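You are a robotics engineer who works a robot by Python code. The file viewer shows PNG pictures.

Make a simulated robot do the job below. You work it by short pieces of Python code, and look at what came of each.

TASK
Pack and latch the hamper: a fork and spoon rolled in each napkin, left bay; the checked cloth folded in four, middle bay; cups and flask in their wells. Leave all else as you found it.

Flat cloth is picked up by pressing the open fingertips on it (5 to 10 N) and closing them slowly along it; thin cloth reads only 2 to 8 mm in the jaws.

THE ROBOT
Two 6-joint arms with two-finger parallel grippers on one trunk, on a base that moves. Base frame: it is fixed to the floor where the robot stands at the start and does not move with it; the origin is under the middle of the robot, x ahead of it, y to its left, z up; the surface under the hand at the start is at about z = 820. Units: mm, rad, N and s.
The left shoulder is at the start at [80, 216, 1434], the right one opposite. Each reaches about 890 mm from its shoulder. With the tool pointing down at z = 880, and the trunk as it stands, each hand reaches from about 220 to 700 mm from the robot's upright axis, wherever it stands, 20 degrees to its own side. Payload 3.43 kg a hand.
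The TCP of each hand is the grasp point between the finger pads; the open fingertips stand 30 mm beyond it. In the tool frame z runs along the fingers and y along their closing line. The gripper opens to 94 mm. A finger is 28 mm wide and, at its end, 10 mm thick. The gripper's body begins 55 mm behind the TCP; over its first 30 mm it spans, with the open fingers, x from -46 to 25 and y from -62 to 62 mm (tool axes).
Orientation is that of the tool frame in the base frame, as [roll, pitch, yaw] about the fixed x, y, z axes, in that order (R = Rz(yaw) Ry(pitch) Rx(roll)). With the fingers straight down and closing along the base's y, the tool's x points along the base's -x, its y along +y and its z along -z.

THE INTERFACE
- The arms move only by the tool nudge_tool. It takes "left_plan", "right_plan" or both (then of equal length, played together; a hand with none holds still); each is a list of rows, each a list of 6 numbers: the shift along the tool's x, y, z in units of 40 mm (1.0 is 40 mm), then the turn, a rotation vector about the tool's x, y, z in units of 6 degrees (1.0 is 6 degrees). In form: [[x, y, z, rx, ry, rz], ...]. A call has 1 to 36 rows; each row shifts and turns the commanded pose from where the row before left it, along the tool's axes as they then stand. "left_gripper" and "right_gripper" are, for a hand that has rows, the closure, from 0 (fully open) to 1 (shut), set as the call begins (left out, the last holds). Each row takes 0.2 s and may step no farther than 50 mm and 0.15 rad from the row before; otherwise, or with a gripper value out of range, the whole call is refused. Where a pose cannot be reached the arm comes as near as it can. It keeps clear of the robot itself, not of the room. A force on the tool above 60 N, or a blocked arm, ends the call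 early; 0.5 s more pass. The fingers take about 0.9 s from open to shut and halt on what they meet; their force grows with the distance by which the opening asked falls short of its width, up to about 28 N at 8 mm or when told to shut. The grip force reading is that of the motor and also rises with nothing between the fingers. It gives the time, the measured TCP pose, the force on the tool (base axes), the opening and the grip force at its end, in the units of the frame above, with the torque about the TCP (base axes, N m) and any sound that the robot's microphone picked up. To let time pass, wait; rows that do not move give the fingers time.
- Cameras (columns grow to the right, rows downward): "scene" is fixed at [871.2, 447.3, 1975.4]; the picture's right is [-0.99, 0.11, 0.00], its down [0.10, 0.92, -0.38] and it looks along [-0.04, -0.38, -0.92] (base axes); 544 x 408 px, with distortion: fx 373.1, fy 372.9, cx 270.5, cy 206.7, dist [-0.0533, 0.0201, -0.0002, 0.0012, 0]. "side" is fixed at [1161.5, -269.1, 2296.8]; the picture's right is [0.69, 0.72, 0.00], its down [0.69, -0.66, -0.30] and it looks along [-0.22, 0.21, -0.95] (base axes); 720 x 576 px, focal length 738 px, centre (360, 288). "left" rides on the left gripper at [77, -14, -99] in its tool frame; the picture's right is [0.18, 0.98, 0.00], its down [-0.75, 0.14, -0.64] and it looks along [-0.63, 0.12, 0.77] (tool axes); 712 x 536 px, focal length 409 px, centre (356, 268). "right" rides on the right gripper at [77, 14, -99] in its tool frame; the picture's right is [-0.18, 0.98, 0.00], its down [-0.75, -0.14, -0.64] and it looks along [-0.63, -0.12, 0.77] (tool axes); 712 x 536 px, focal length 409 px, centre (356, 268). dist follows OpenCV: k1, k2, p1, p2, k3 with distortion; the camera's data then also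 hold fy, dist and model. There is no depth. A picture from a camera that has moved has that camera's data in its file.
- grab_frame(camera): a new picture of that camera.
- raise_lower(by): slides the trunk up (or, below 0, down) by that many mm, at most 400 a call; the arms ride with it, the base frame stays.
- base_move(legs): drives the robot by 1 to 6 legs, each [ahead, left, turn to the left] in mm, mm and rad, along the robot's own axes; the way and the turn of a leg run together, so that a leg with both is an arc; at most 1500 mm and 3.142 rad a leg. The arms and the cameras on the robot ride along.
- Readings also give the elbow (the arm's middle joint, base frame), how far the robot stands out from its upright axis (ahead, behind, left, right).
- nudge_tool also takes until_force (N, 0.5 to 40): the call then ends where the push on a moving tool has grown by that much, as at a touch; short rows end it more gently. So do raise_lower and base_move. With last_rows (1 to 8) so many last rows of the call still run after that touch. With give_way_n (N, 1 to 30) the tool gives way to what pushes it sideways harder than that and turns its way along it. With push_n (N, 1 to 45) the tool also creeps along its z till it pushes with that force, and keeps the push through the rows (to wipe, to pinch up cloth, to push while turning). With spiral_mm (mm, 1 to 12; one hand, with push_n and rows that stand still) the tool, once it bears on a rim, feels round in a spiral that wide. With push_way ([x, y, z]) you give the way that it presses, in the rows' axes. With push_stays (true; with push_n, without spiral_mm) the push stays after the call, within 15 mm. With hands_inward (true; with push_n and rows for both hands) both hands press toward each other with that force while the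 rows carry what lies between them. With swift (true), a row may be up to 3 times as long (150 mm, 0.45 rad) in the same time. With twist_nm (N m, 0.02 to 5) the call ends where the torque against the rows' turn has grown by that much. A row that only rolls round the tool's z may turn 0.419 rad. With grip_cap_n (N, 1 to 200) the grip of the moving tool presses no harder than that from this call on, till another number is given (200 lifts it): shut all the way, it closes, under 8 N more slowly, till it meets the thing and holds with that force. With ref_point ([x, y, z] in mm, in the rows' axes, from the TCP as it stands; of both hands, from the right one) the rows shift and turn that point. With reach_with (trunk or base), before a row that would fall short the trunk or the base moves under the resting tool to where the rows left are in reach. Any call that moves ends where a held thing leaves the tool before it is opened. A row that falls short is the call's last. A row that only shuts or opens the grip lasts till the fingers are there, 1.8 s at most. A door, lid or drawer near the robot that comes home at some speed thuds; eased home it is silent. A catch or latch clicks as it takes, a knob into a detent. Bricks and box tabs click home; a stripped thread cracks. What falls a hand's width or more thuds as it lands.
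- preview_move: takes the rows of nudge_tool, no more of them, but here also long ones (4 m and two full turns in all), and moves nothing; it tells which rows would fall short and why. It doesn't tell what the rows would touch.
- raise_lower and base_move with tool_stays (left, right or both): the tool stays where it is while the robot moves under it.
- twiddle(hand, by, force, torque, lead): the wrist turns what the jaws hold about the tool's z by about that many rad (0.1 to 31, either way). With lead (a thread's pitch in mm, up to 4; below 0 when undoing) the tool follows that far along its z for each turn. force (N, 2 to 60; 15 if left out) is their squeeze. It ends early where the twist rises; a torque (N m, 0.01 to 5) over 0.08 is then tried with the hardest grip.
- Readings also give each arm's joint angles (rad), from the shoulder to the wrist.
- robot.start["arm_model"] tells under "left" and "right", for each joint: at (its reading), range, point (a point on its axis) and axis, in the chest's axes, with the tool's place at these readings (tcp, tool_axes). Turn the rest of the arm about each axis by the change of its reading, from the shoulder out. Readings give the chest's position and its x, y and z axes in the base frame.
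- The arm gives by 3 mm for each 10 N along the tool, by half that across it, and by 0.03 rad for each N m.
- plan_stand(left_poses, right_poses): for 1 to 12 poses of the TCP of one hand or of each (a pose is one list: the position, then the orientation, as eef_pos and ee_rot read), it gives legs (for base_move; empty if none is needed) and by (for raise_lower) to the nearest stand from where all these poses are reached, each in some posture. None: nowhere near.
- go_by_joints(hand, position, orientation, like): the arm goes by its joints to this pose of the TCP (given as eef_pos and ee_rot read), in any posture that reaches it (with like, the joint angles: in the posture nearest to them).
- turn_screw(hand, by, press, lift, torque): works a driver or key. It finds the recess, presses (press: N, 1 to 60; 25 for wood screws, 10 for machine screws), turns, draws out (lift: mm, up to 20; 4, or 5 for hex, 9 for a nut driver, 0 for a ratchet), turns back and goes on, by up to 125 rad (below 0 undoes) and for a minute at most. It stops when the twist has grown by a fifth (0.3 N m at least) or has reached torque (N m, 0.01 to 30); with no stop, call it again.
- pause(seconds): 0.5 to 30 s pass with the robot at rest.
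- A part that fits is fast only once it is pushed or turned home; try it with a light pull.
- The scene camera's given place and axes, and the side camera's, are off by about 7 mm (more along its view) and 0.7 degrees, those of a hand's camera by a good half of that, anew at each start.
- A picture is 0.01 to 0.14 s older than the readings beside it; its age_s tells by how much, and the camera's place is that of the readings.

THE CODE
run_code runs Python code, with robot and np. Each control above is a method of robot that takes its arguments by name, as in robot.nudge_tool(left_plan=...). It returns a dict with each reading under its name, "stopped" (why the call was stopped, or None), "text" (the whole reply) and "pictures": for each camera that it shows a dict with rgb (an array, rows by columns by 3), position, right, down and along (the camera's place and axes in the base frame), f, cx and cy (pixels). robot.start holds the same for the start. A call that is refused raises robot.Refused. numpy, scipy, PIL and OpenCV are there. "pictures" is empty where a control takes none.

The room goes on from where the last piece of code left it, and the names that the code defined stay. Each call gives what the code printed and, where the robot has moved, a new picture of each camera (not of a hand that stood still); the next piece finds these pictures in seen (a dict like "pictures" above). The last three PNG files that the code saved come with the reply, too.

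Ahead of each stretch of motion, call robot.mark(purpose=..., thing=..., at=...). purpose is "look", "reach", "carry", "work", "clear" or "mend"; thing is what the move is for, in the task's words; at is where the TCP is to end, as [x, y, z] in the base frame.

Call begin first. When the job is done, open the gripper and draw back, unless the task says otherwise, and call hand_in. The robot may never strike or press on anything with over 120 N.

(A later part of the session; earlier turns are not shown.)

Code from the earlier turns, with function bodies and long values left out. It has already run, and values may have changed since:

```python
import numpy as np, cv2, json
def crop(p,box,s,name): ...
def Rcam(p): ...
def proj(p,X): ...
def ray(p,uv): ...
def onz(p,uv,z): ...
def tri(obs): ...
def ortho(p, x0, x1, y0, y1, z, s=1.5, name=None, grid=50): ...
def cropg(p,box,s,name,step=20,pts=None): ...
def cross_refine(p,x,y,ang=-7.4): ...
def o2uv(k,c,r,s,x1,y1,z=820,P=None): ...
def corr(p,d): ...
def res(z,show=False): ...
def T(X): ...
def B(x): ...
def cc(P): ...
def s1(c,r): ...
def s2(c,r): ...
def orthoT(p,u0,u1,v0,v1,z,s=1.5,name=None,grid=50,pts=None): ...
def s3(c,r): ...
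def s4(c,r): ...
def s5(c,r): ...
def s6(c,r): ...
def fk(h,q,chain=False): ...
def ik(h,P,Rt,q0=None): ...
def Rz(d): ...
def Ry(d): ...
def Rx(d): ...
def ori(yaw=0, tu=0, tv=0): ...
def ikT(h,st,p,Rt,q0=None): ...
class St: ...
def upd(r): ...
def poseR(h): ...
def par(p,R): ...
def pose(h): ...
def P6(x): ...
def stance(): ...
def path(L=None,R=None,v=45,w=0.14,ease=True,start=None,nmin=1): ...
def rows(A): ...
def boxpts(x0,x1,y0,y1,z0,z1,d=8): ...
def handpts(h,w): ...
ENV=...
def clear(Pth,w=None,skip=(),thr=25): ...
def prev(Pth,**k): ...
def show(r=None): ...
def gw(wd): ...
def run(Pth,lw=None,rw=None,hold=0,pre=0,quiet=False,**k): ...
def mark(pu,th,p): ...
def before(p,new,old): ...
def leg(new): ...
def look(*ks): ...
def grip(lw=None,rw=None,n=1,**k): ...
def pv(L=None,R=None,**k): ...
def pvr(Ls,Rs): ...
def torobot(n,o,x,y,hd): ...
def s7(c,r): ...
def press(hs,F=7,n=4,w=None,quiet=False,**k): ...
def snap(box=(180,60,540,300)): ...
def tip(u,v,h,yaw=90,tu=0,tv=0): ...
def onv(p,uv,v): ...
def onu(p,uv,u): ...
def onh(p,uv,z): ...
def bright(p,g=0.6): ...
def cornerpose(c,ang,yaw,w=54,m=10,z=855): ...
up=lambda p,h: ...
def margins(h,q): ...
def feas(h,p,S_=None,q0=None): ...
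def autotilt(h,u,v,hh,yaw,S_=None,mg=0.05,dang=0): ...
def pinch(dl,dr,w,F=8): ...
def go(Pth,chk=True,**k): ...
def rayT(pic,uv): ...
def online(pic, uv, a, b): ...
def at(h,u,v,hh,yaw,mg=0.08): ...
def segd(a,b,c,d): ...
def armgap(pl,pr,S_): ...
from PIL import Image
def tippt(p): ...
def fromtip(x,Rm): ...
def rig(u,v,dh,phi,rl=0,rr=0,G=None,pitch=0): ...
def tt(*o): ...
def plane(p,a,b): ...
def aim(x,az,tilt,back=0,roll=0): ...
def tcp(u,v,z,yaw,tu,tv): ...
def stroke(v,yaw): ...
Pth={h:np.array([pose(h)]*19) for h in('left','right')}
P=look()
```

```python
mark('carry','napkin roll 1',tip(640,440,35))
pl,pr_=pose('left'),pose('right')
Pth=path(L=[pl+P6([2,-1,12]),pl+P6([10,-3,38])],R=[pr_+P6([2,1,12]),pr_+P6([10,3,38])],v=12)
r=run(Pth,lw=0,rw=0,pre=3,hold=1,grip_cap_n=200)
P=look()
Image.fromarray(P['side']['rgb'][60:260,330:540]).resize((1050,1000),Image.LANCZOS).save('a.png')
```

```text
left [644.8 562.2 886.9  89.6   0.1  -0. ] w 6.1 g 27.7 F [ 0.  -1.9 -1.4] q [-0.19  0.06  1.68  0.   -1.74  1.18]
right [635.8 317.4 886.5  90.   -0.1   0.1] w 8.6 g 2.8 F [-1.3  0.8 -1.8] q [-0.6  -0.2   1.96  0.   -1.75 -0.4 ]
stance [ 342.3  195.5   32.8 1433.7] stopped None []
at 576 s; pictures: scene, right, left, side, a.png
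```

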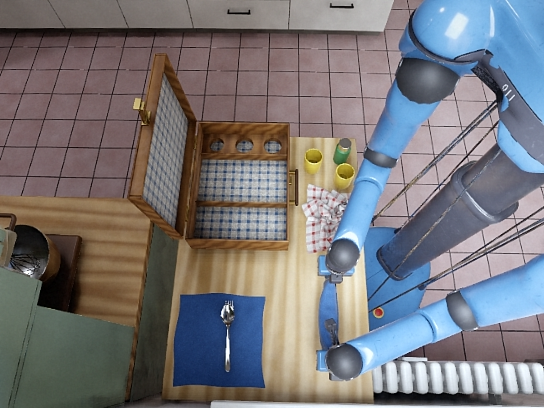

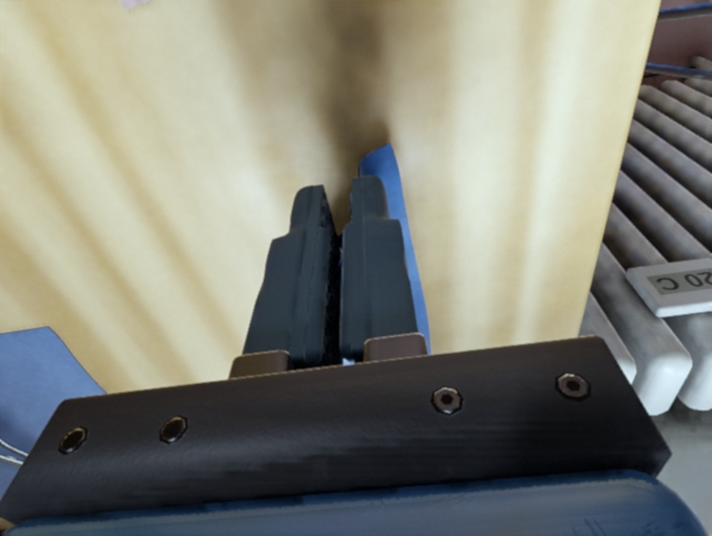

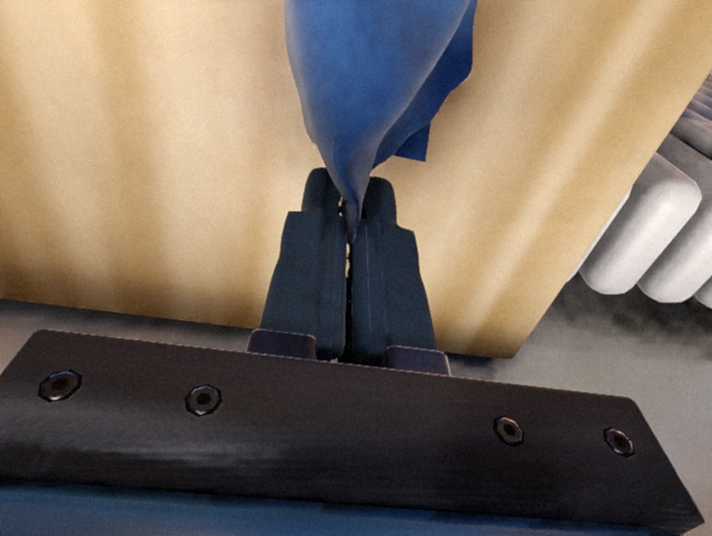

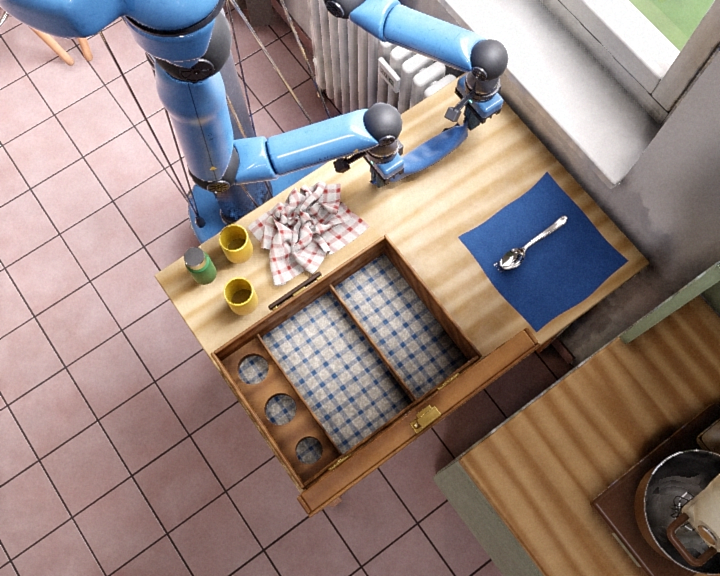

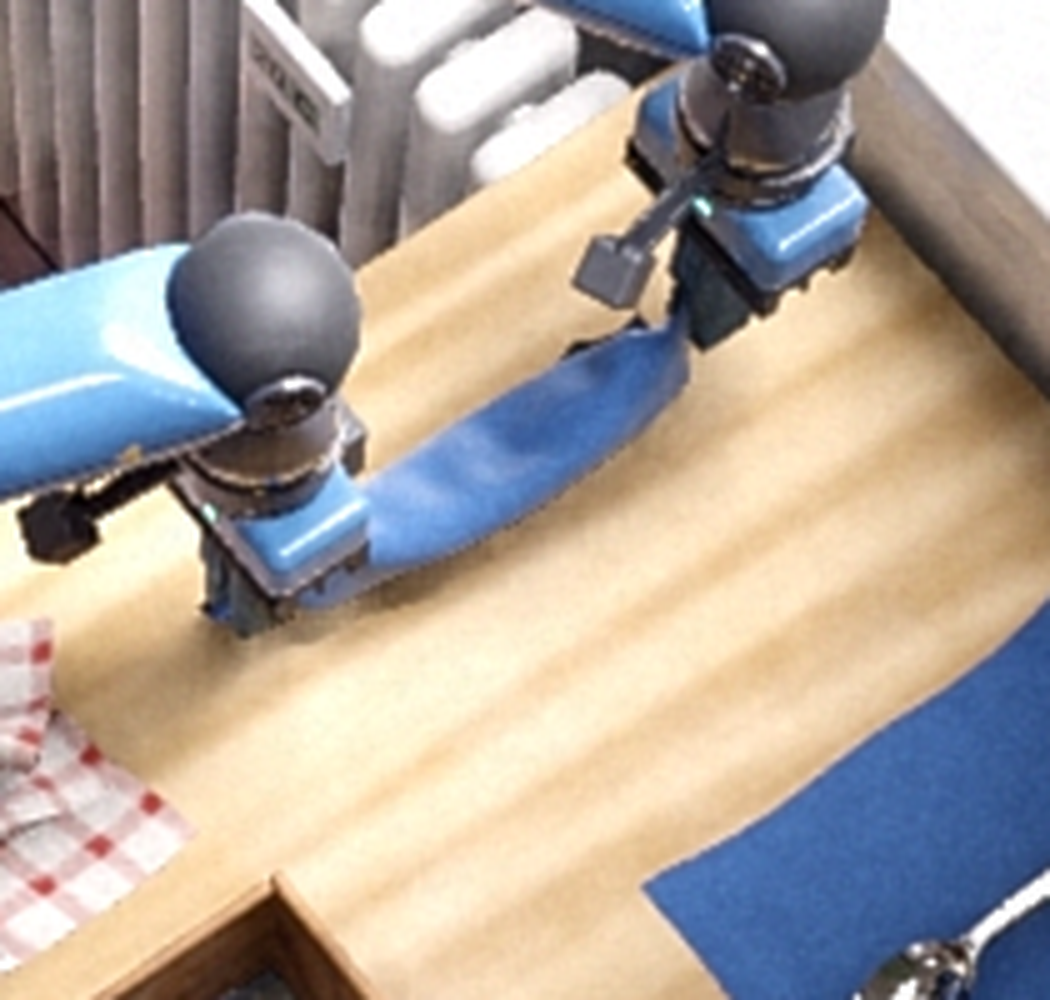

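```python
print(r['text'])
Image.fromarray(P['right']['rgb'][120:380,230:450]).resize((880,1040),Image.LANCZOS).save('a.png')
Image.fromarray(P['scene']['rgb'][240:390,290:380]).resize((720,1200),Image.LANCZOS).save('b.png')
Image.fromarray(P['left']['rgb'][0:260,240:500]).resize((1040,1040),Image.LANCZOS).save('c.png')
```

```text
t: 575.7
left_eef_pos: [711.6, 474.9, 886.9]
left_ee_rot: [-3.14, 0.0, -1.707]
left_wrist_force: [-0.2, -1.9, -1.4]
left_torque: [0.16, 0.05, -0.05]
left_width: 6.1
left_grip_force: 27.7
left_joint angles: [-0.188, 0.065, 0.0, 1.677, 0.0, -1.74, 1.178]
left_elbow: [402.0, 394.0, 1075.0]
right_eef_pos: [671.3, 233.2, 886.5]
right_ee_rot: [3.14, 0.002, -1.7]
right_wrist_force: [-1.2, 1.0, -1.8]
right_torque: [-0.18, -0.2, -0.2]
right_width: 8.6
right_grip_force: 2.8
right_joint angles: [-0.597, -0.204, 0.0, 1.955, 0.002, -1.749, -0.4]
right_elbow: [510.0, -43.0, 1072.0]
left joints allow a turn about the tool's z of: [4.189, -1.745]
right joints allow a turn about the tool's z of: [3.316, -2.618]
trunk travel left (down, up): [-765.0, 75.0]
robot x, y, heading: [368.2, 151.1, 0.443]
stands out: [510.0, 370.0, 380.0, 340.0]
chest position: [364.6, 150.0, 1433.7]
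chest axes: [[0.903, 0.4297, -0.0002], [-0.4297, 0.903, 0.0], [0.0002, 0.0001, 1.0]]
at 576 s; pictures: a.png, b.png, c.png
```

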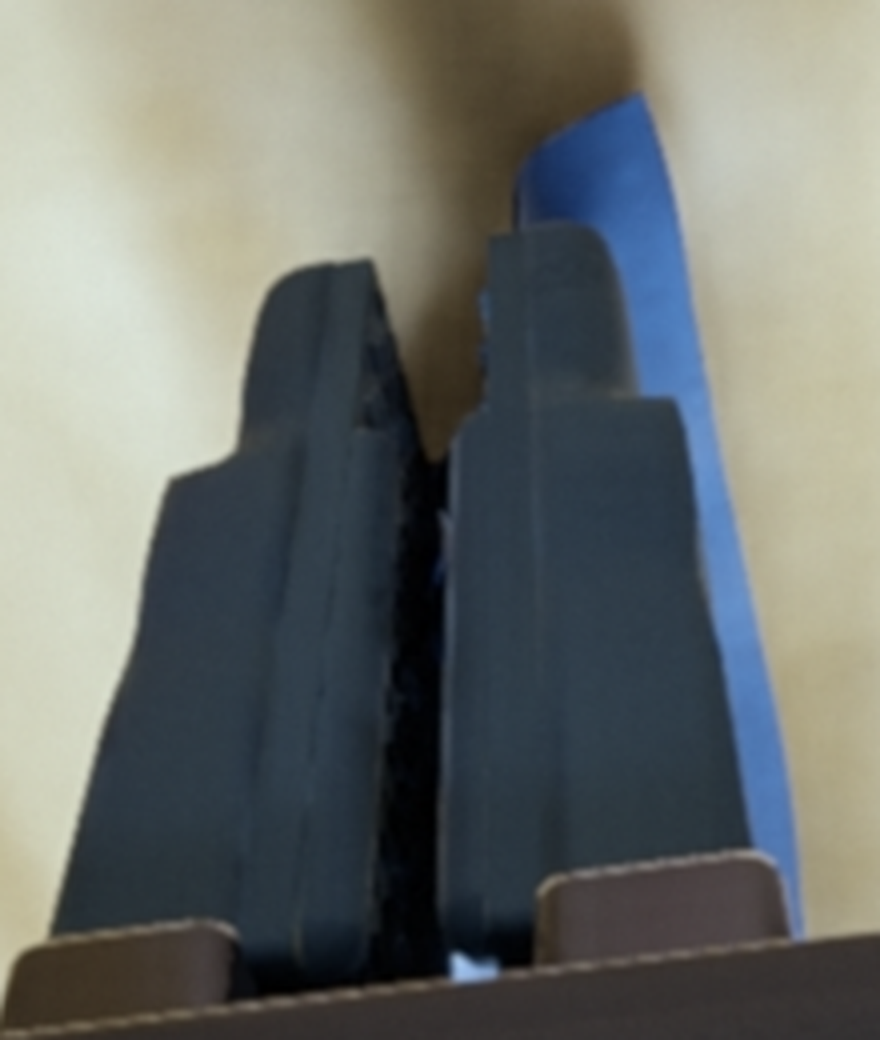

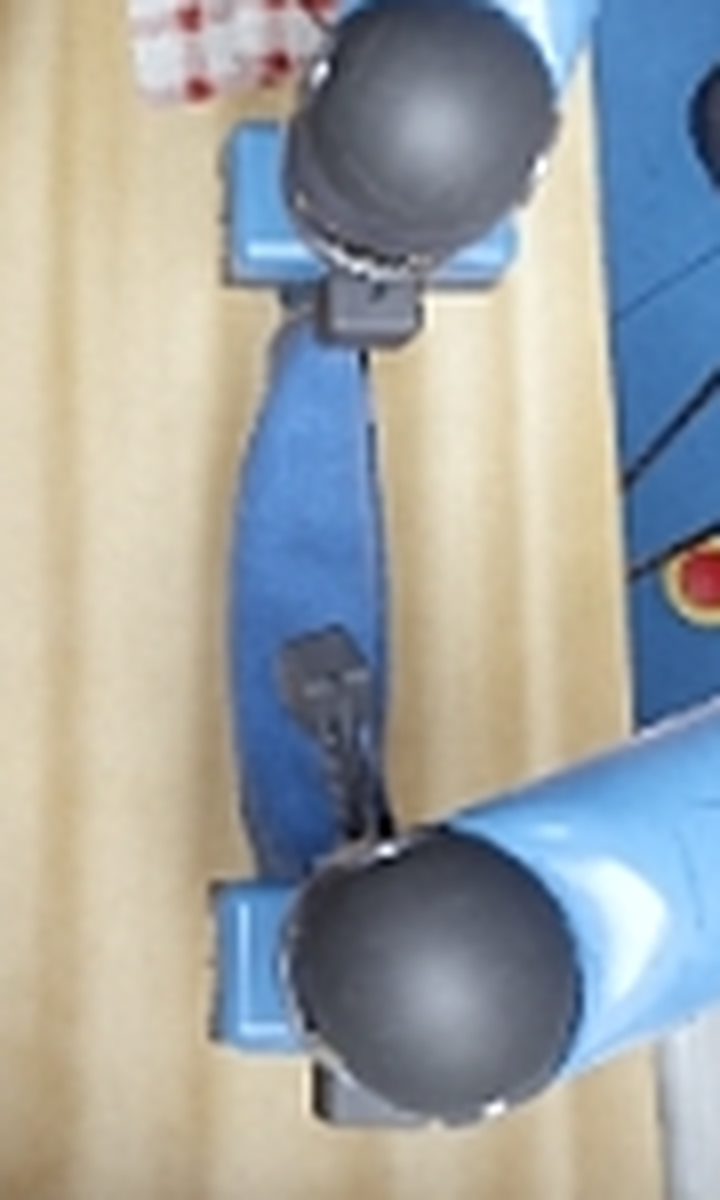

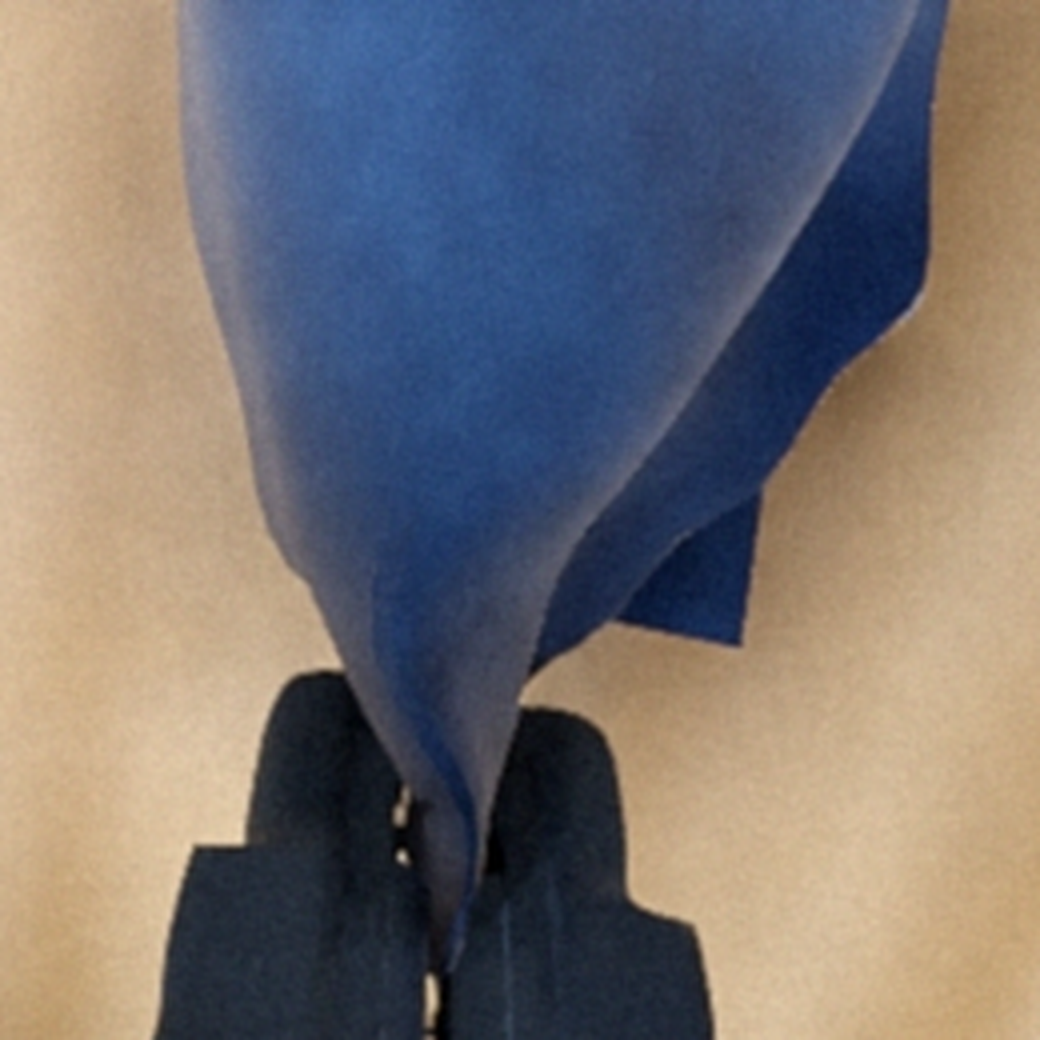

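```python
r=grip(rw=0,n=3,grip_cap_n=26)
P=look()
Image.fromarray(P['right']['rgb'][120:380,230:450]).resize((880,1040),Image.LANCZOS).save('a.png')
Image.fromarray(P['side']['rgb'][60:260,330:540]).resize((1050,1000),Image.LANCZOS).save('b.png')
```

```text
left [644.5 562.2 886.5  89.6   0.   -0. ] w 6.1 g 28.1 F [ 0.1 -1.9 -1.3] q [-0.19  0.06  1.68  0.   -1.74  1.18]
right [635.8 317.3 886.4  90.1  -0.1   0.1] w 8.6 g 3.2 F [-1.3  0.9 -1.8] q [-0.6  -0.2   1.96  0.   -1.75 -0.4 ]
stance [ 342.4  195.4   32.8 1433.7] stopped None []
at 577 s; pictures: scene, side, a.png, b.png
```

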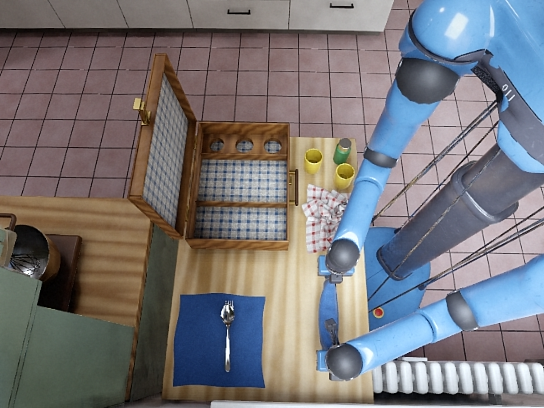

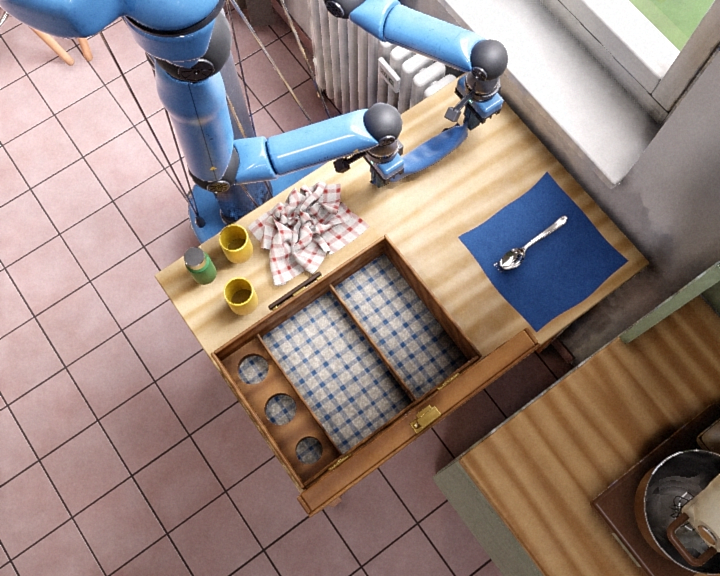

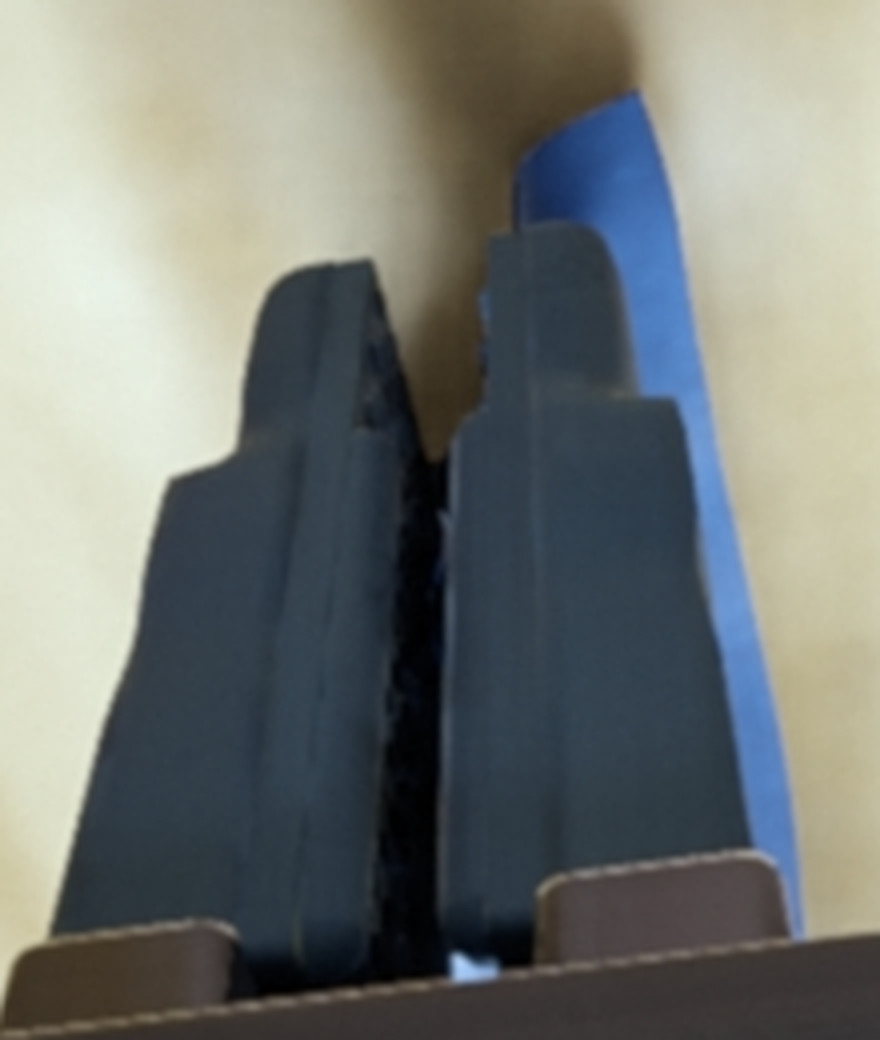

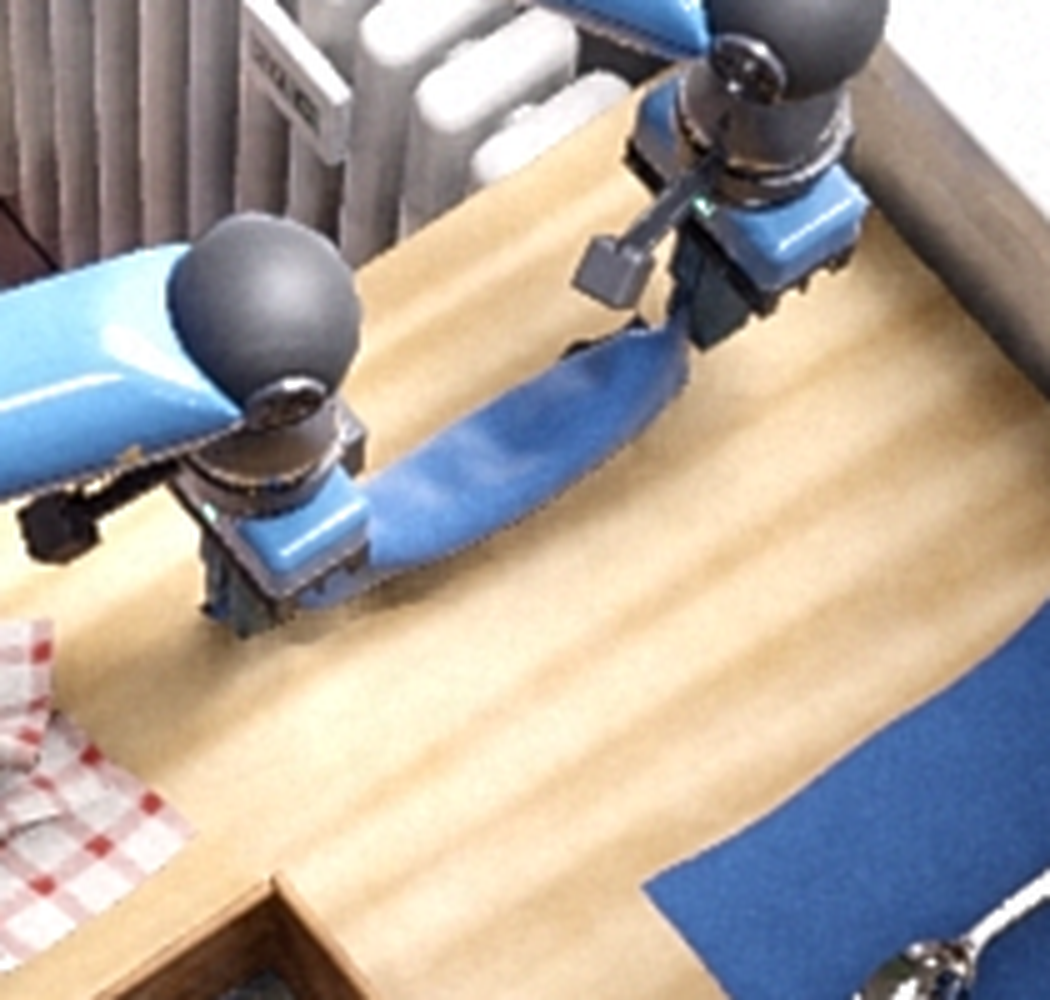

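```python
r=grip(rw=3.4,n=3,grip_cap_n=200)
print(r['text'][-300:])
```

```text
left [644.5 562.2 886.5  89.6   0.   -0. ] w 6.1 g 28.3 F [ 0.1 -1.9 -1.3] q [-0.19  0.06  1.68  0.   -1.74  1.18]
right [636.  317.5 886.7  90.1  -0.1  -0. ] w 7.2 g 13.2 F [-0.9  1.  -1.7] q [-0.6  -0.2   1.96  0.   -1.75 -0.4 ]
stance [ 342.5  195.4   32.8 1433.7] stopped None []
w a turn about the tool's z of: [3.316, -2.618]
trunk travel left (down, up): [-765.0, 75.0]
robot x, y, heading: [368.2, 151.1, 0.443]
stands out: [510.0, 370.0, 380.0, 340.0]
chest position: [364.7, 149.9, 1433.7]
chest axes: [[0.903, 0.4297, -0.0002], [-0.4297, 0.903, 0.0], [0.0002, 0.0001, 1.0]]
at 578 s; pictures: scene, side
```

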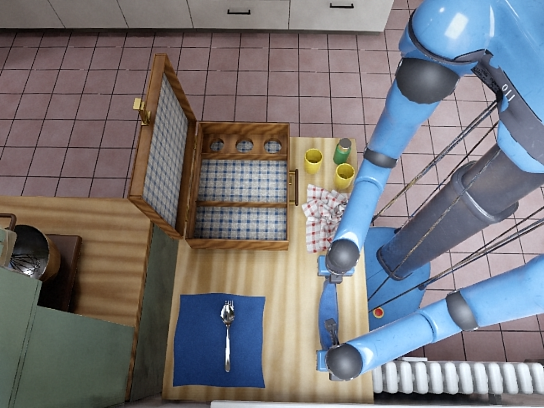

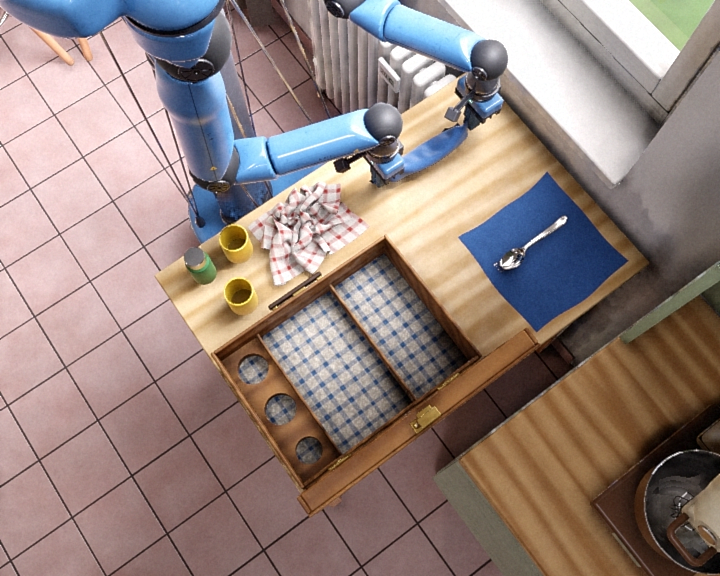

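```python
S0=stance()
G0={h:pose(h) for h in('left','right')}
print(G0)
for hd in(-5,-10,-15,-20,-25):
  for dz in (0,):
    S1=(S0[0],S0[1],hd,S0[3]+dz)
    for tl in (10,15):
        print(hd,tl,[armgap(tip(1036,v,h,0,tl,0),tip(793,v,h,0,0,0),S1) for v,h in((135,140),(150,60),(180,18))])
```

```text
{'left': array([644.51320075, 562.21031123, 886.5       ,  89.5652824 ,   0.02333856,  -0.00017708]), 'right': array([636.03006313, 317.50102172, 886.7       ,  90.08094428,  -0.09125224,  -0.00012892])}
-5 10 [(90, np.float64(0.0), np.float64(3.4), np.float64(0.58), np.float64(0.0), np.float64(-0.48), np.float64(0.46)), (105, np.float64(4.1), np.float64(0.0), np.float64(0.18), np.float64(0.23), np.float64(-0.51), np.float64(0.46)), (105, np.float64(12.5), np.float64(0.0), np.float64(0.18), np.float64(0.37), np.float64(-0.57), np.float64(0.42))]
-5 15 [(83, np.float64(0.0), np.float64(3.4), np.float64(0.59), np.float64(0.0), np.float64(-0.48), np.float64(0.47)), (83, np.float64(0.0), np.float64(0.0), np.float64(0.5), np.float64(0.23), np.float64(-0.51), np.float64(0.48)), (96, np.float64(1.9), np.float64(0.0), np.float64(0.18), np.float64(0.37), np.float64(-0.57), np.float64(0.47))]
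-10 10 [(88, np.float64(0.0), np.float64(0.0), np.float64(0.49), np.float64(0.0), np.float64(-0.56), np.float64(0.45)), (89, np.float64(0.0), np.float64(0.0), np.float64(0.56), np.float64(0.25), np.float64(-0.59), np.float64(0.45)), (100, np.float64(0.0), np.float64(0.0), np.float64(0.31), np.float64(0.4), np.float64(-0.65), np.float64(0.41))]
-10 15 [(82, np.float64(0.0), np.float64(0.0), np.float64(0.52), np.float64(0.0), np.float64(-0.56), np.float64(0.46)), (78, np.float64(0.0), np.float64(0.0), np.float64(0.74), np.float64(0.25), np.float64(-0.59), np.float64(0.47)), (77, np.float64(0.0), np.float64(0.0), np.float64(0.6), np.float64(0.4), np.float64(-0.65), np.float64(0.43))]
-15 10 [(87, np.float64(0.0), np.float64(0.0), np.float64(0.43), np.float64(0.03), np.float64(-0.64), np.float64(0.44)), (84, np.float64(0.0), np.float64(0.0), np.float64(0.68), np.float64(0.27), np.float64(-0.67), np.float64(0.43)), (82, np.float64(0.0), np.float64(0.0), np.float64(0.64), np.float64(0.42), np.float64(-0.72), np.float64(0.39))]
-15 15 [(81, np.float64(0.0), np.float64(0.0), np.float64(0.47), np.float64(0.03), np.float64(-0.64), np.float64(0.45)), (77, np.float64(0.0), np.float64(0.0), np.float64(0.71), np.float64(0.27), np.float64(-0.67), np.float64(0.45)), (71, np.float64(0.0), np.float64(0.0), np.float64(0.79), np.float64(0.42), np.float64(-0.72), np.float64(0.42))]
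-20 10 [(86, np.float64(0.0), np.float64(0.0), np.float64(0.37), np.float64(0.06), np.float64(-0.71), np.float64(0.43)), (81, np.float64(0.0), np.float64(0.0), np.float64(0.61), np.float64(0.3), np.float64(-0.74), np.float64(0.42)), (75, np.float64(0.0), np.float64(0.0), np.float64(0.74), np.float64(0.46), np.float64(-0.79), np.float64(0.38))]
-20 15 [(80, np.float64(0.0), np.float64(0.0), np.float64(0.42), np.float64(0.06), np.float64(-0.71), np.float64(0.44)), (76, np.float64(0.0), np.float64(0.0), np.float64(0.66), np.float64(0.3), np.float64(-0.74), np.float64(0.44)), (67, np.float64(0.0), np.float64(0.0), np.float64(0.78), np.float64(0.46), np.float64(-0.79), np.float64(0.4))]
-25 10 [(84, np.float64(0.0), np.float64(0.0), np.float64(0.33), np.float64(0.09), np.float64(-0.78), np.float64(0.41)), (79, np.float64(0.0), np.float64(0.0), np.float64(0.56), np.float64(0.33), np.float64(-0.81), np.float64(0.4)), (70, np.float64(0.0), np.float64(0.0), np.float64(0.69), np.float64(0.5), np.float64(-0.86), np.float64(0.36))]
-25 15 [(78, np.float64(0.0), np.float64(0.0), np.float64(0.38), np.float64(0.09), np.float64(-0.78), np.float64(0.42)), (74, np.float64(0.0), np.float64(0.0), np.float64(0.61), np.float64(0.33), np.float64(-0.81), np.float64(0.42)), (64, np.float64(0.0), np.float64(0.0), np.float64(0.74), np.float64(0.5), np.float64(-0.86), np.float64(0.38))]
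at 578 s; pictures: none, as the robot has not moved
```

```python
print(ENV)
def ag(*a): return tuple(float(x) for x in armgap(*a))
for hd in(0,-5,-10):
    S1=(S0[0],S0[1],hd,S0[3])
    for tl in (12,18):
      for tvl,tvr,tur in ((0,15,0),(0,22,0),(0,18,8),(-6,15,0)):
        print(hd,tl,tvl,tvr,tur,[ag(tip(1036,v,h,0,tl,tvl),tip(797,v,h,0,tur,tvr),S1)[:5] for v,h in((135,150),(150,60),(178,20))])
```

```text
{'sill': (-500, 956, 661, 900, 905, 949), 'wall': (-500, 1500, 695, 900, 0, 949), 'wall2': (950, 1500, 690, 900, 0, 2000), 'table': (517, 1114, -190, 674, 790, 820.5), 'hamL': (760, 1072, 227, 236, 820, 921), 'hamR': (760, 1072, -182, -173, 820, 921), 'hamN': (760, 769, -182, 236, 820, 921), 'hamF': (1063, 1072, -182, 236, 820, 921), 'lid': (1072, 1135, -182, 236, 921, 1235), 'divL': (760, 1072, 87, 93, 820, 870), 'divR': (760, 1072, -89, -83, 820, 870), 'cupA': (650, 711, -101, -39, 820, 897), 'cupB': (547, 608, -46, 15, 820, 897), 'flask': (558, 610, -131, -79, 820, 924), 'radiator': (-500, 600, 548, 680, 100, 810)}
0 12 0 15 0 [(136.0, 0.0, 0.0, 0.58, 0.02), (145.0, 13.5, 0.0, 0.18, 0.3), (143.0, 21.6, 0.0, 0.18, 0.44)]
0 12 0 22 0 [(158.0, 0.0, 0.0, 0.58, 0.07), (170.0, 13.5, 0.0, 0.18, 0.34), (168.0, 21.6, 0.0, 0.18, 0.49)]
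0 12 0 18 8 [(157.0, 0.0, 0.0, 0.58, 0.16), (172.0, 13.5, 0.0, 0.18, 0.45), (170.0, 21.6, 0.0, 0.18, 0.59)]
0 12 -6 15 0 [(150.0, 0.0, 0.0, 0.64, 0.02), (161.0, 7.4, 0.0, 0.18, 0.3), (158.0, 16.4, 0.0, 0.18, 0.44)]
0 18 0 15 0 [(124.0, 0.0, 0.0, 0.65, 0.02), (134.0, 1.0, 0.0, 0.18, 0.3), (132.0, 9.6, 0.0, 0.18, 0.44)]
0 18 0 22 0 [(144.0, 0.0, 0.0, 0.65, 0.07), (159.0, 1.0, 0.0, 0.18, 0.34), (157.0, 9.6, 0.0, 0.18, 0.49)]
0 18 0 18 8 [(143.0, 0.0, 0.0, 0.65, 0.16), (162.0, 1.0, 0.0, 0.18, 0.45), (160.0, 9.6, 0.0, 0.18, 0.59)]
0 18 -6 15 0 [(139.0, 0.0, 0.0, 0.66, 0.02), (147.0, 0.0, 0.0, 0.47, 0.3), (148.0, 3.9, 0.0, 0.18, 0.44)]
-5 12 0 15 0 [(132.0, 0.0, 0.0, 0.55, 0.04), (145.0, 0.0, 0.0, 0.26, 0.32), (145.0, 7.8, 0.0, 0.18, 0.46)]
-5 12 0 22 0 [(153.0, 0.0, 0.0, 0.55, 0.09), (169.0, 0.0, 0.0, 0.26, 0.35), (169.0, 7.8, 0.0, 0.18, 0.5)]
-5 12 0 18 8 [(152.0, 0.0, 0.0, 0.55, 0.17), (171.0, 0.0, 0.0, 0.26, 0.45), (172.0, 7.8, 0.0, 0.18, 0.6)]
-5 12 -6 15 0 [(147.0, 0.0, 0.0, 0.55, 0.04), (156.0, 0.0, 0.0, 0.5, 0.32), (160.0, 2.5, 0.0, 0.18, 0.46)]
-5 18 0 15 0 [(122.0, 0.0, 0.0, 0.58, 0.04), (128.0, 0.0, 0.0, 0.62, 0.32), (127.0, 0.0, 0.0, 0.43, 0.46)]
-5 18 0 22 0 [(141.0, 0.0, 0.0, 0.58, 0.09), (151.0, 0.0, 0.0, 0.62, 0.35), (152.0, 0.0, 0.0, 0.43, 0.5)]
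-5 18 0 18 8 [(140.0, 0.0, 0.0, 0.58, 0.17), (151.0, 0.0, 0.0, 0.62, 0.45), (153.0, 0.0, 0.0, 0.43, 0.6)]
-5 18 -6 15 0 [(138.0, 0.0, 0.0, 0.6, 0.04), (143.0, 0.0, 0.0, 0.72, 0.32), (142.0, 0.0, 0.0, 0.56, 0.46)]
-10 12 0 15 0 [(130.0, 0.0, 0.0, 0.47, 0.06), (137.0, 0.0, 0.0, 0.64, 0.33), (137.0, 0.0, 0.0, 0.47, 0.48)]
-10 12 0 22 0 [(149.0, 0.0, 0.0, 0.47, 0.1), (161.0, 0.0, 0.0, 0.64, 0.37), (162.0, 0.0, 0.0, 0.47, 0.52)]
-10 12 0 18 8 [(147.0, 0.0, 0.0, 0.47, 0.19), (160.0, 0.0, 0.0, 0.64, 0.46), (162.0, 0.0, 0.0, 0.47, 0.61)]
-10 12 -6 15 0 [(145.0, 0.0, 0.0, 0.49, 0.06), (151.0, 0.0, 0.0, 0.74, 0.33), (150.0, 0.0, 0.0, 0.59, 0.48)]
-10 18 0 15 0 [(120.0, 0.0, 0.0, 0.52, 0.06), (125.0, 0.0, 0.0, 0.8, 0.33), (123.0, 0.0, 0.0, 0.69, 0.48)]
-10 18 0 22 0 [(139.0, 0.0, 0.0, 0.52, 0.1), (148.0, 0.0, 0.0, 0.8, 0.37), (148.0, 0.0, 0.0, 0.69, 0.52)]
-10 18 0 18 8 [(136.0, 0.0, 0.0, 0.52, 0.19), (147.0, 0.0, 0.0, 0.8, 0.46), (147.0, 0.0, 0.0, 0.69, 0.61)]
-10 18 -6 15 0 [(136.0, 0.0, 0.0, 0.54, 0.06), (141.0, 0.0, 0.0, 0.82, 0.33), (139.0, 0.0, 0.0, 0.77, 0.48)]
at 578 s; pictures: none, as the robot has not moved
```

```python
def pair(u,v,h,phi,s=243,tl=(0,0),tr=(0,0),hl=None):
    d=Rz(phi)@np.array([0,1,0.])*s/2
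    return tip(u+d[0],v+d[1],h if hl is None else hl,90+phi,*tl),tip(u-d[0],v-d[1],h,90+phi,*tr)
S1=(S0[0],S0[1],-12,S0[3])
A1=pair(690,450,95,-8,tl=(2,0),tr=(2,2)); A2=pair(775,470,158,-28,tl=(8,4),tr=(6,8))
print([ag(*a,S0) for a in (A1,A2)])
Pth=path(L=[A1[0],A2[0]],R=[A1[1],A2[1]],v=24,w=.08); prev(Pth)
aft=[before(p,S0,S1) for p in A2]; print(np.round(aft,1), ag(*aft,S1))
A3=pair(918,150,150,-90,tl=(13,0),tr=(2,14)); print(ag(*A3,S1))
print([np.round(np.linalg.norm(tippt(a)-tippt(b)),1) for a,b in zip(Pth['left'],Pth['right'])])
```

```text
[(221.0, 0.0, 0.0, 0.16, 0.11, -0.52, 1.08), (187.0, 0.0, 0.0, 0.25, 0.04, -0.45, 0.81)]
rows 11 | every row is in reach
clear {}
[[ 954.5  123.4 1008.6   17.7    8.5   -2.8]
 [ 721.8   49.1 1008.5   17.5    9.9    1.5]] (187.0, 0.0, 0.0, 0.25, 0.04, -0.45, 0.81)
(123.0, 0.0, 0.0, 0.45, 0.1, -0.5, 0.42)
[np.float64(244.9), np.float64(245.0), np.float64(245.0), np.float64(244.5), np.float64(243.4), np.float64(242.1), np.float64(241.0), np.float64(240.2), np.float64(240.1), np.float64(240.6), np.float64(242.1), np.float64(243.0)]
at 578 s; pictures: scene, side
```

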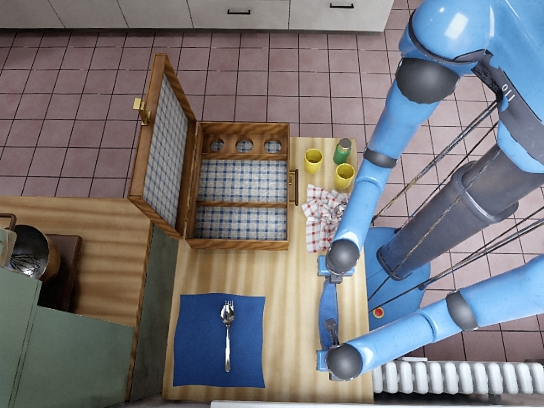

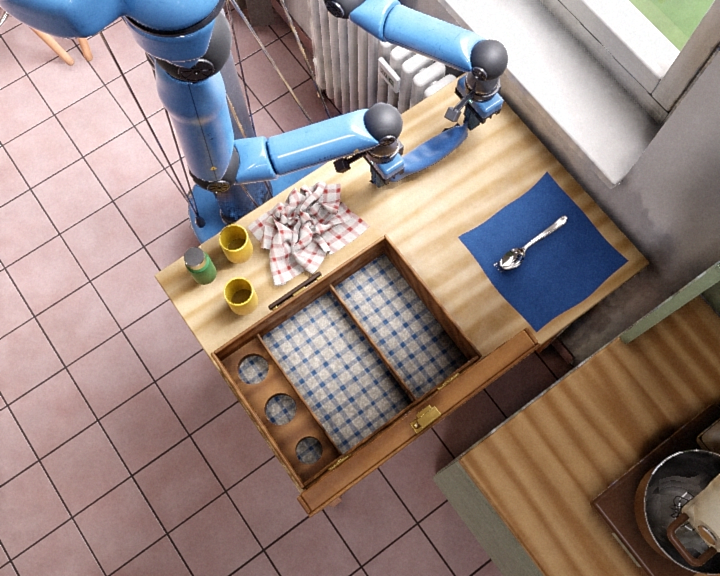

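```python
A1=pair(695,458,98,-10,tl=(2,0),tr=(2,2)); A2=pair(788,495,158,-35,tl=(9,6),tr=(2,11))
print([ag(*a,S0) for a in (A1,A2)])
def pairpath(As,v=24,w=.08,s=None):
    Pth=path(L=[a[0] for a in As],R=[a[1] for a in As],v=v,w=w)
    # keep the spacing of the two grips on a straight ramp
    n=len(Pth['left']); d0=np.linalg.norm(tippt(Pth['left'][0])-tippt(Pth['right'][0])); d1=np.linalg.norm(tippt(Pth['left'][-1])-tippt(Pth['right'][-1]))
    for i in range(1,n-1):
        x=tippt(Pth['left'][i])-tippt(Pth['right'][i]); d=np.linalg.norm(x); e=(d0+(d1-d0)*i/(n-1)-d)/2*x/d
        Pth['left'][i,:3]+=e; Pth['right'][i,:3]-=e
    return Pth
Pth=pairpath([A1,A2]); print(clear(Pth))
mark('carry','napkin roll 1',tip(918,190,20))
r=go(Pth,rw=0,pre=1,grip_cap_n=200)
P=look()
Image.fromarray(P['side']['rgb'][100:330,350:580]).resize((1150,1150),Image.LANCZOS).save('a.png')
```

```text
[(215.0, 0.0, 0.0, 0.16, 0.1, -0.53, 1.04), (169.0, 0.0, 0.0, 0.33, 0.07, -0.44, 0.68)]
{}
left [ 852.6  591.7 1008.7   55.     9.2    5.9] w 6.1 g 27.3 F [ 0.1 -1.2 -1.4] q [-0.3   0.6   1.27 -0.06 -1.68  0.68]
right [ 717.9  389.8 1007.9   54.5    2.1   11.2] w 6.5 g 28.1 F [-1.1 -0.1 -1.7] q [-0.44  0.05  2.07  0.08 -1.94  0.09]
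stance [ 342.6  195.5   32.8 1433.7] stopped None []
at 581 s; pictures: scene, right, left, side, a.png
```

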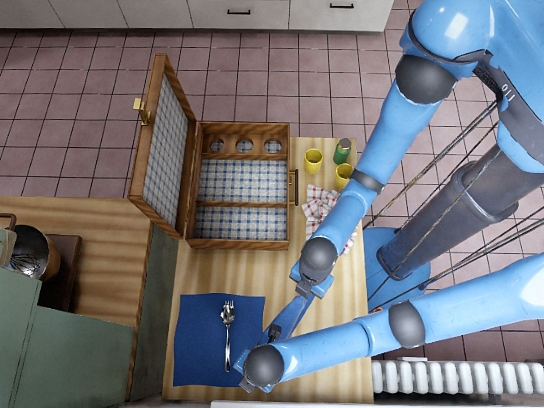

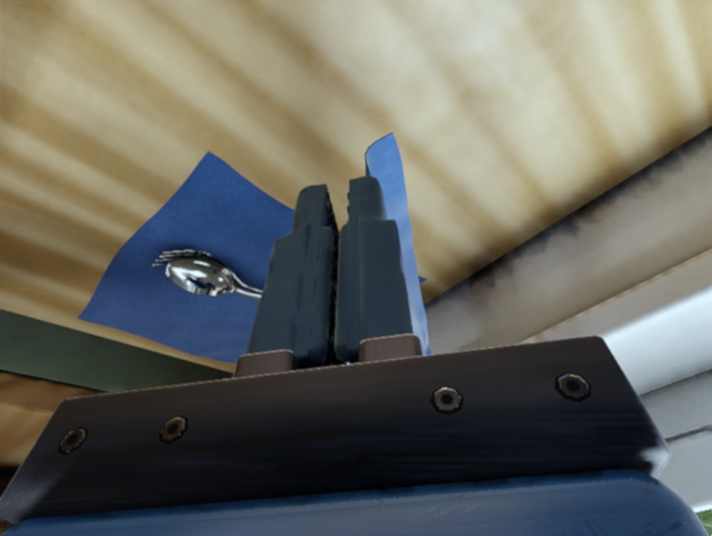

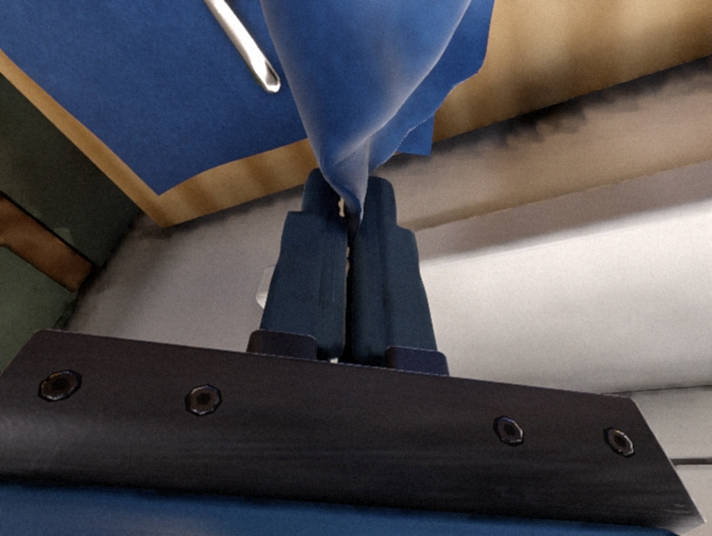

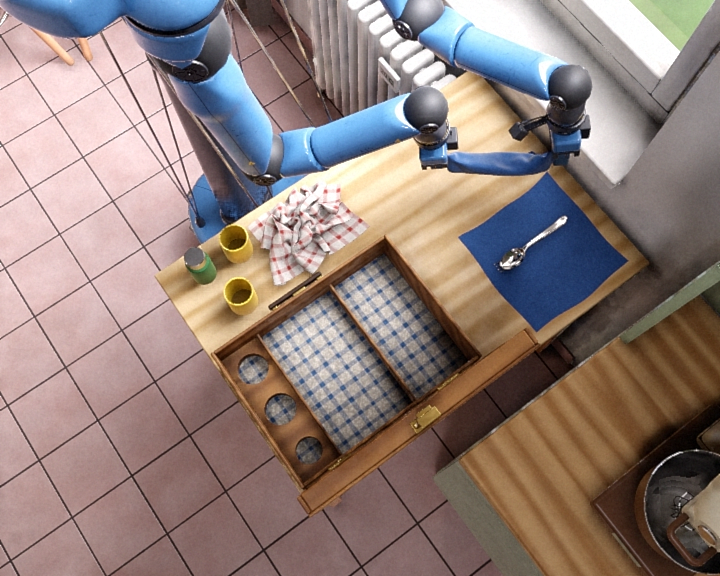

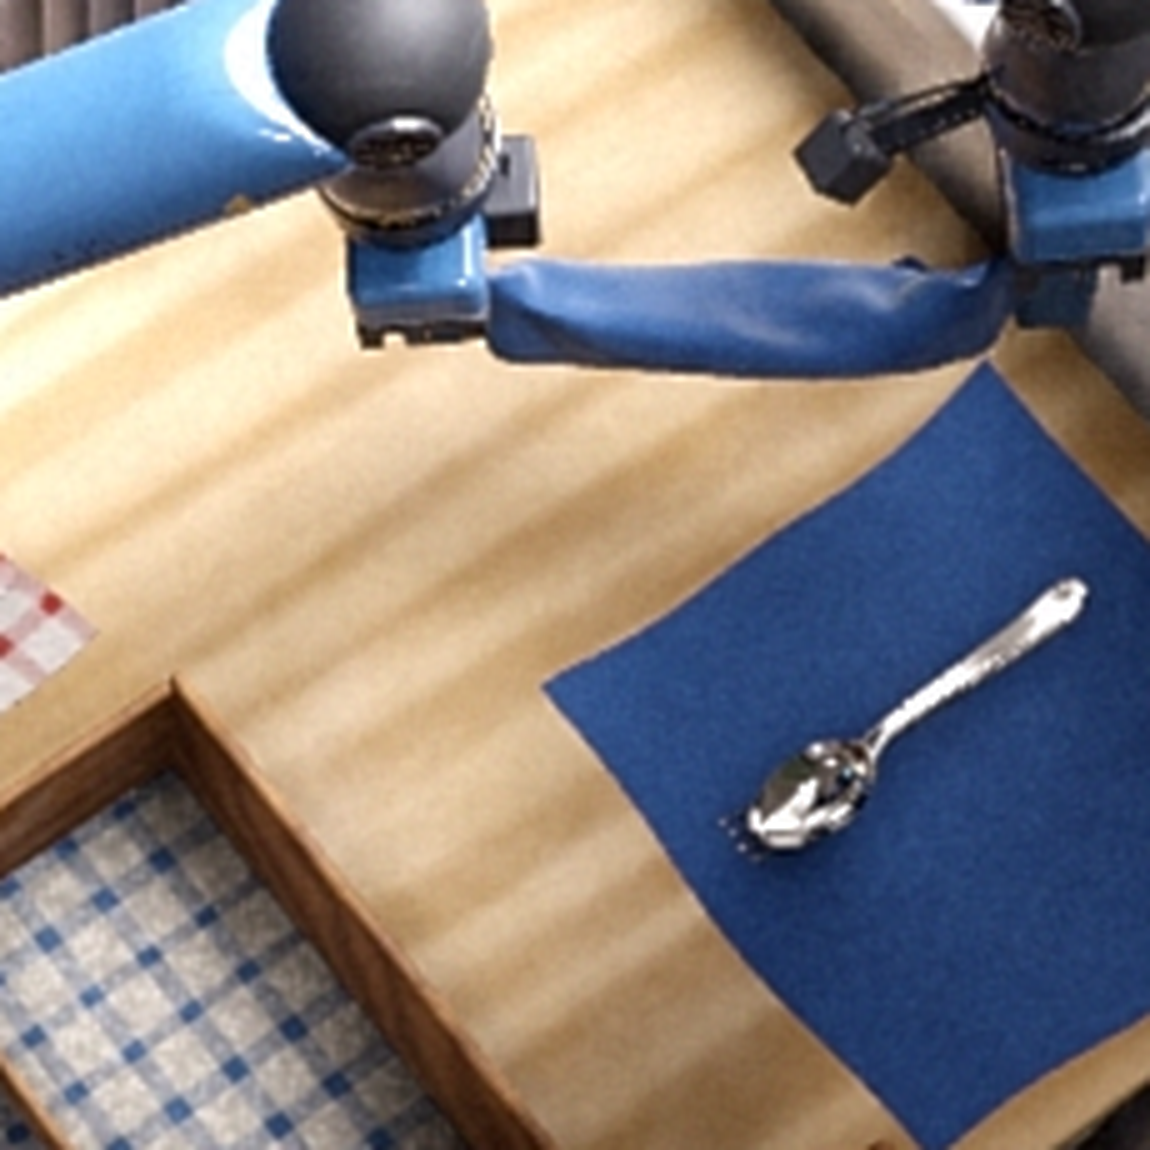

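```python
S0=stance()
r=upd(robot.base_move(legs=[leg((S0[0],S0[1],-12))])); show(); print(r['text'][:200])
P=look()
Image.fromarray(P['side']['rgb'][150:480,200:560]).resize((1080,990),Image.LANCZOS).save('a.png')
```

```text
left [ 983.3  115.9 1008.6   11.    10.6   -2.1] w 6.1 g 28.3 F [-1.  -0.8 -1.3] q [-0.3   0.6   1.27 -0.06 -1.68  0.68]
right [ 744.5   67.1 1008.1    9.5    9.4    6.4] w 6.5 g 28.5 F [-0.1  0.9 -1.4] q [-0.44  0.05  2.08  0.08 -1.94  0.09]
stance [ 342.3  194.   -12.1 1433.7] stopped None []
t: 583.5
left_eef_pos: [990.0, -11.2, 1008.6]
left_ee_rot: [-3.07, 0.175, -3.075]
left_wrist_force: [-1.1, -0.7, -1.3]
left_torque: [0.02, -0.14, 0.03]
left_width: 6.1
left_grip_force: 28.3
left_joint
at 584 s; pictures: scene, right, left, side, a.png
```

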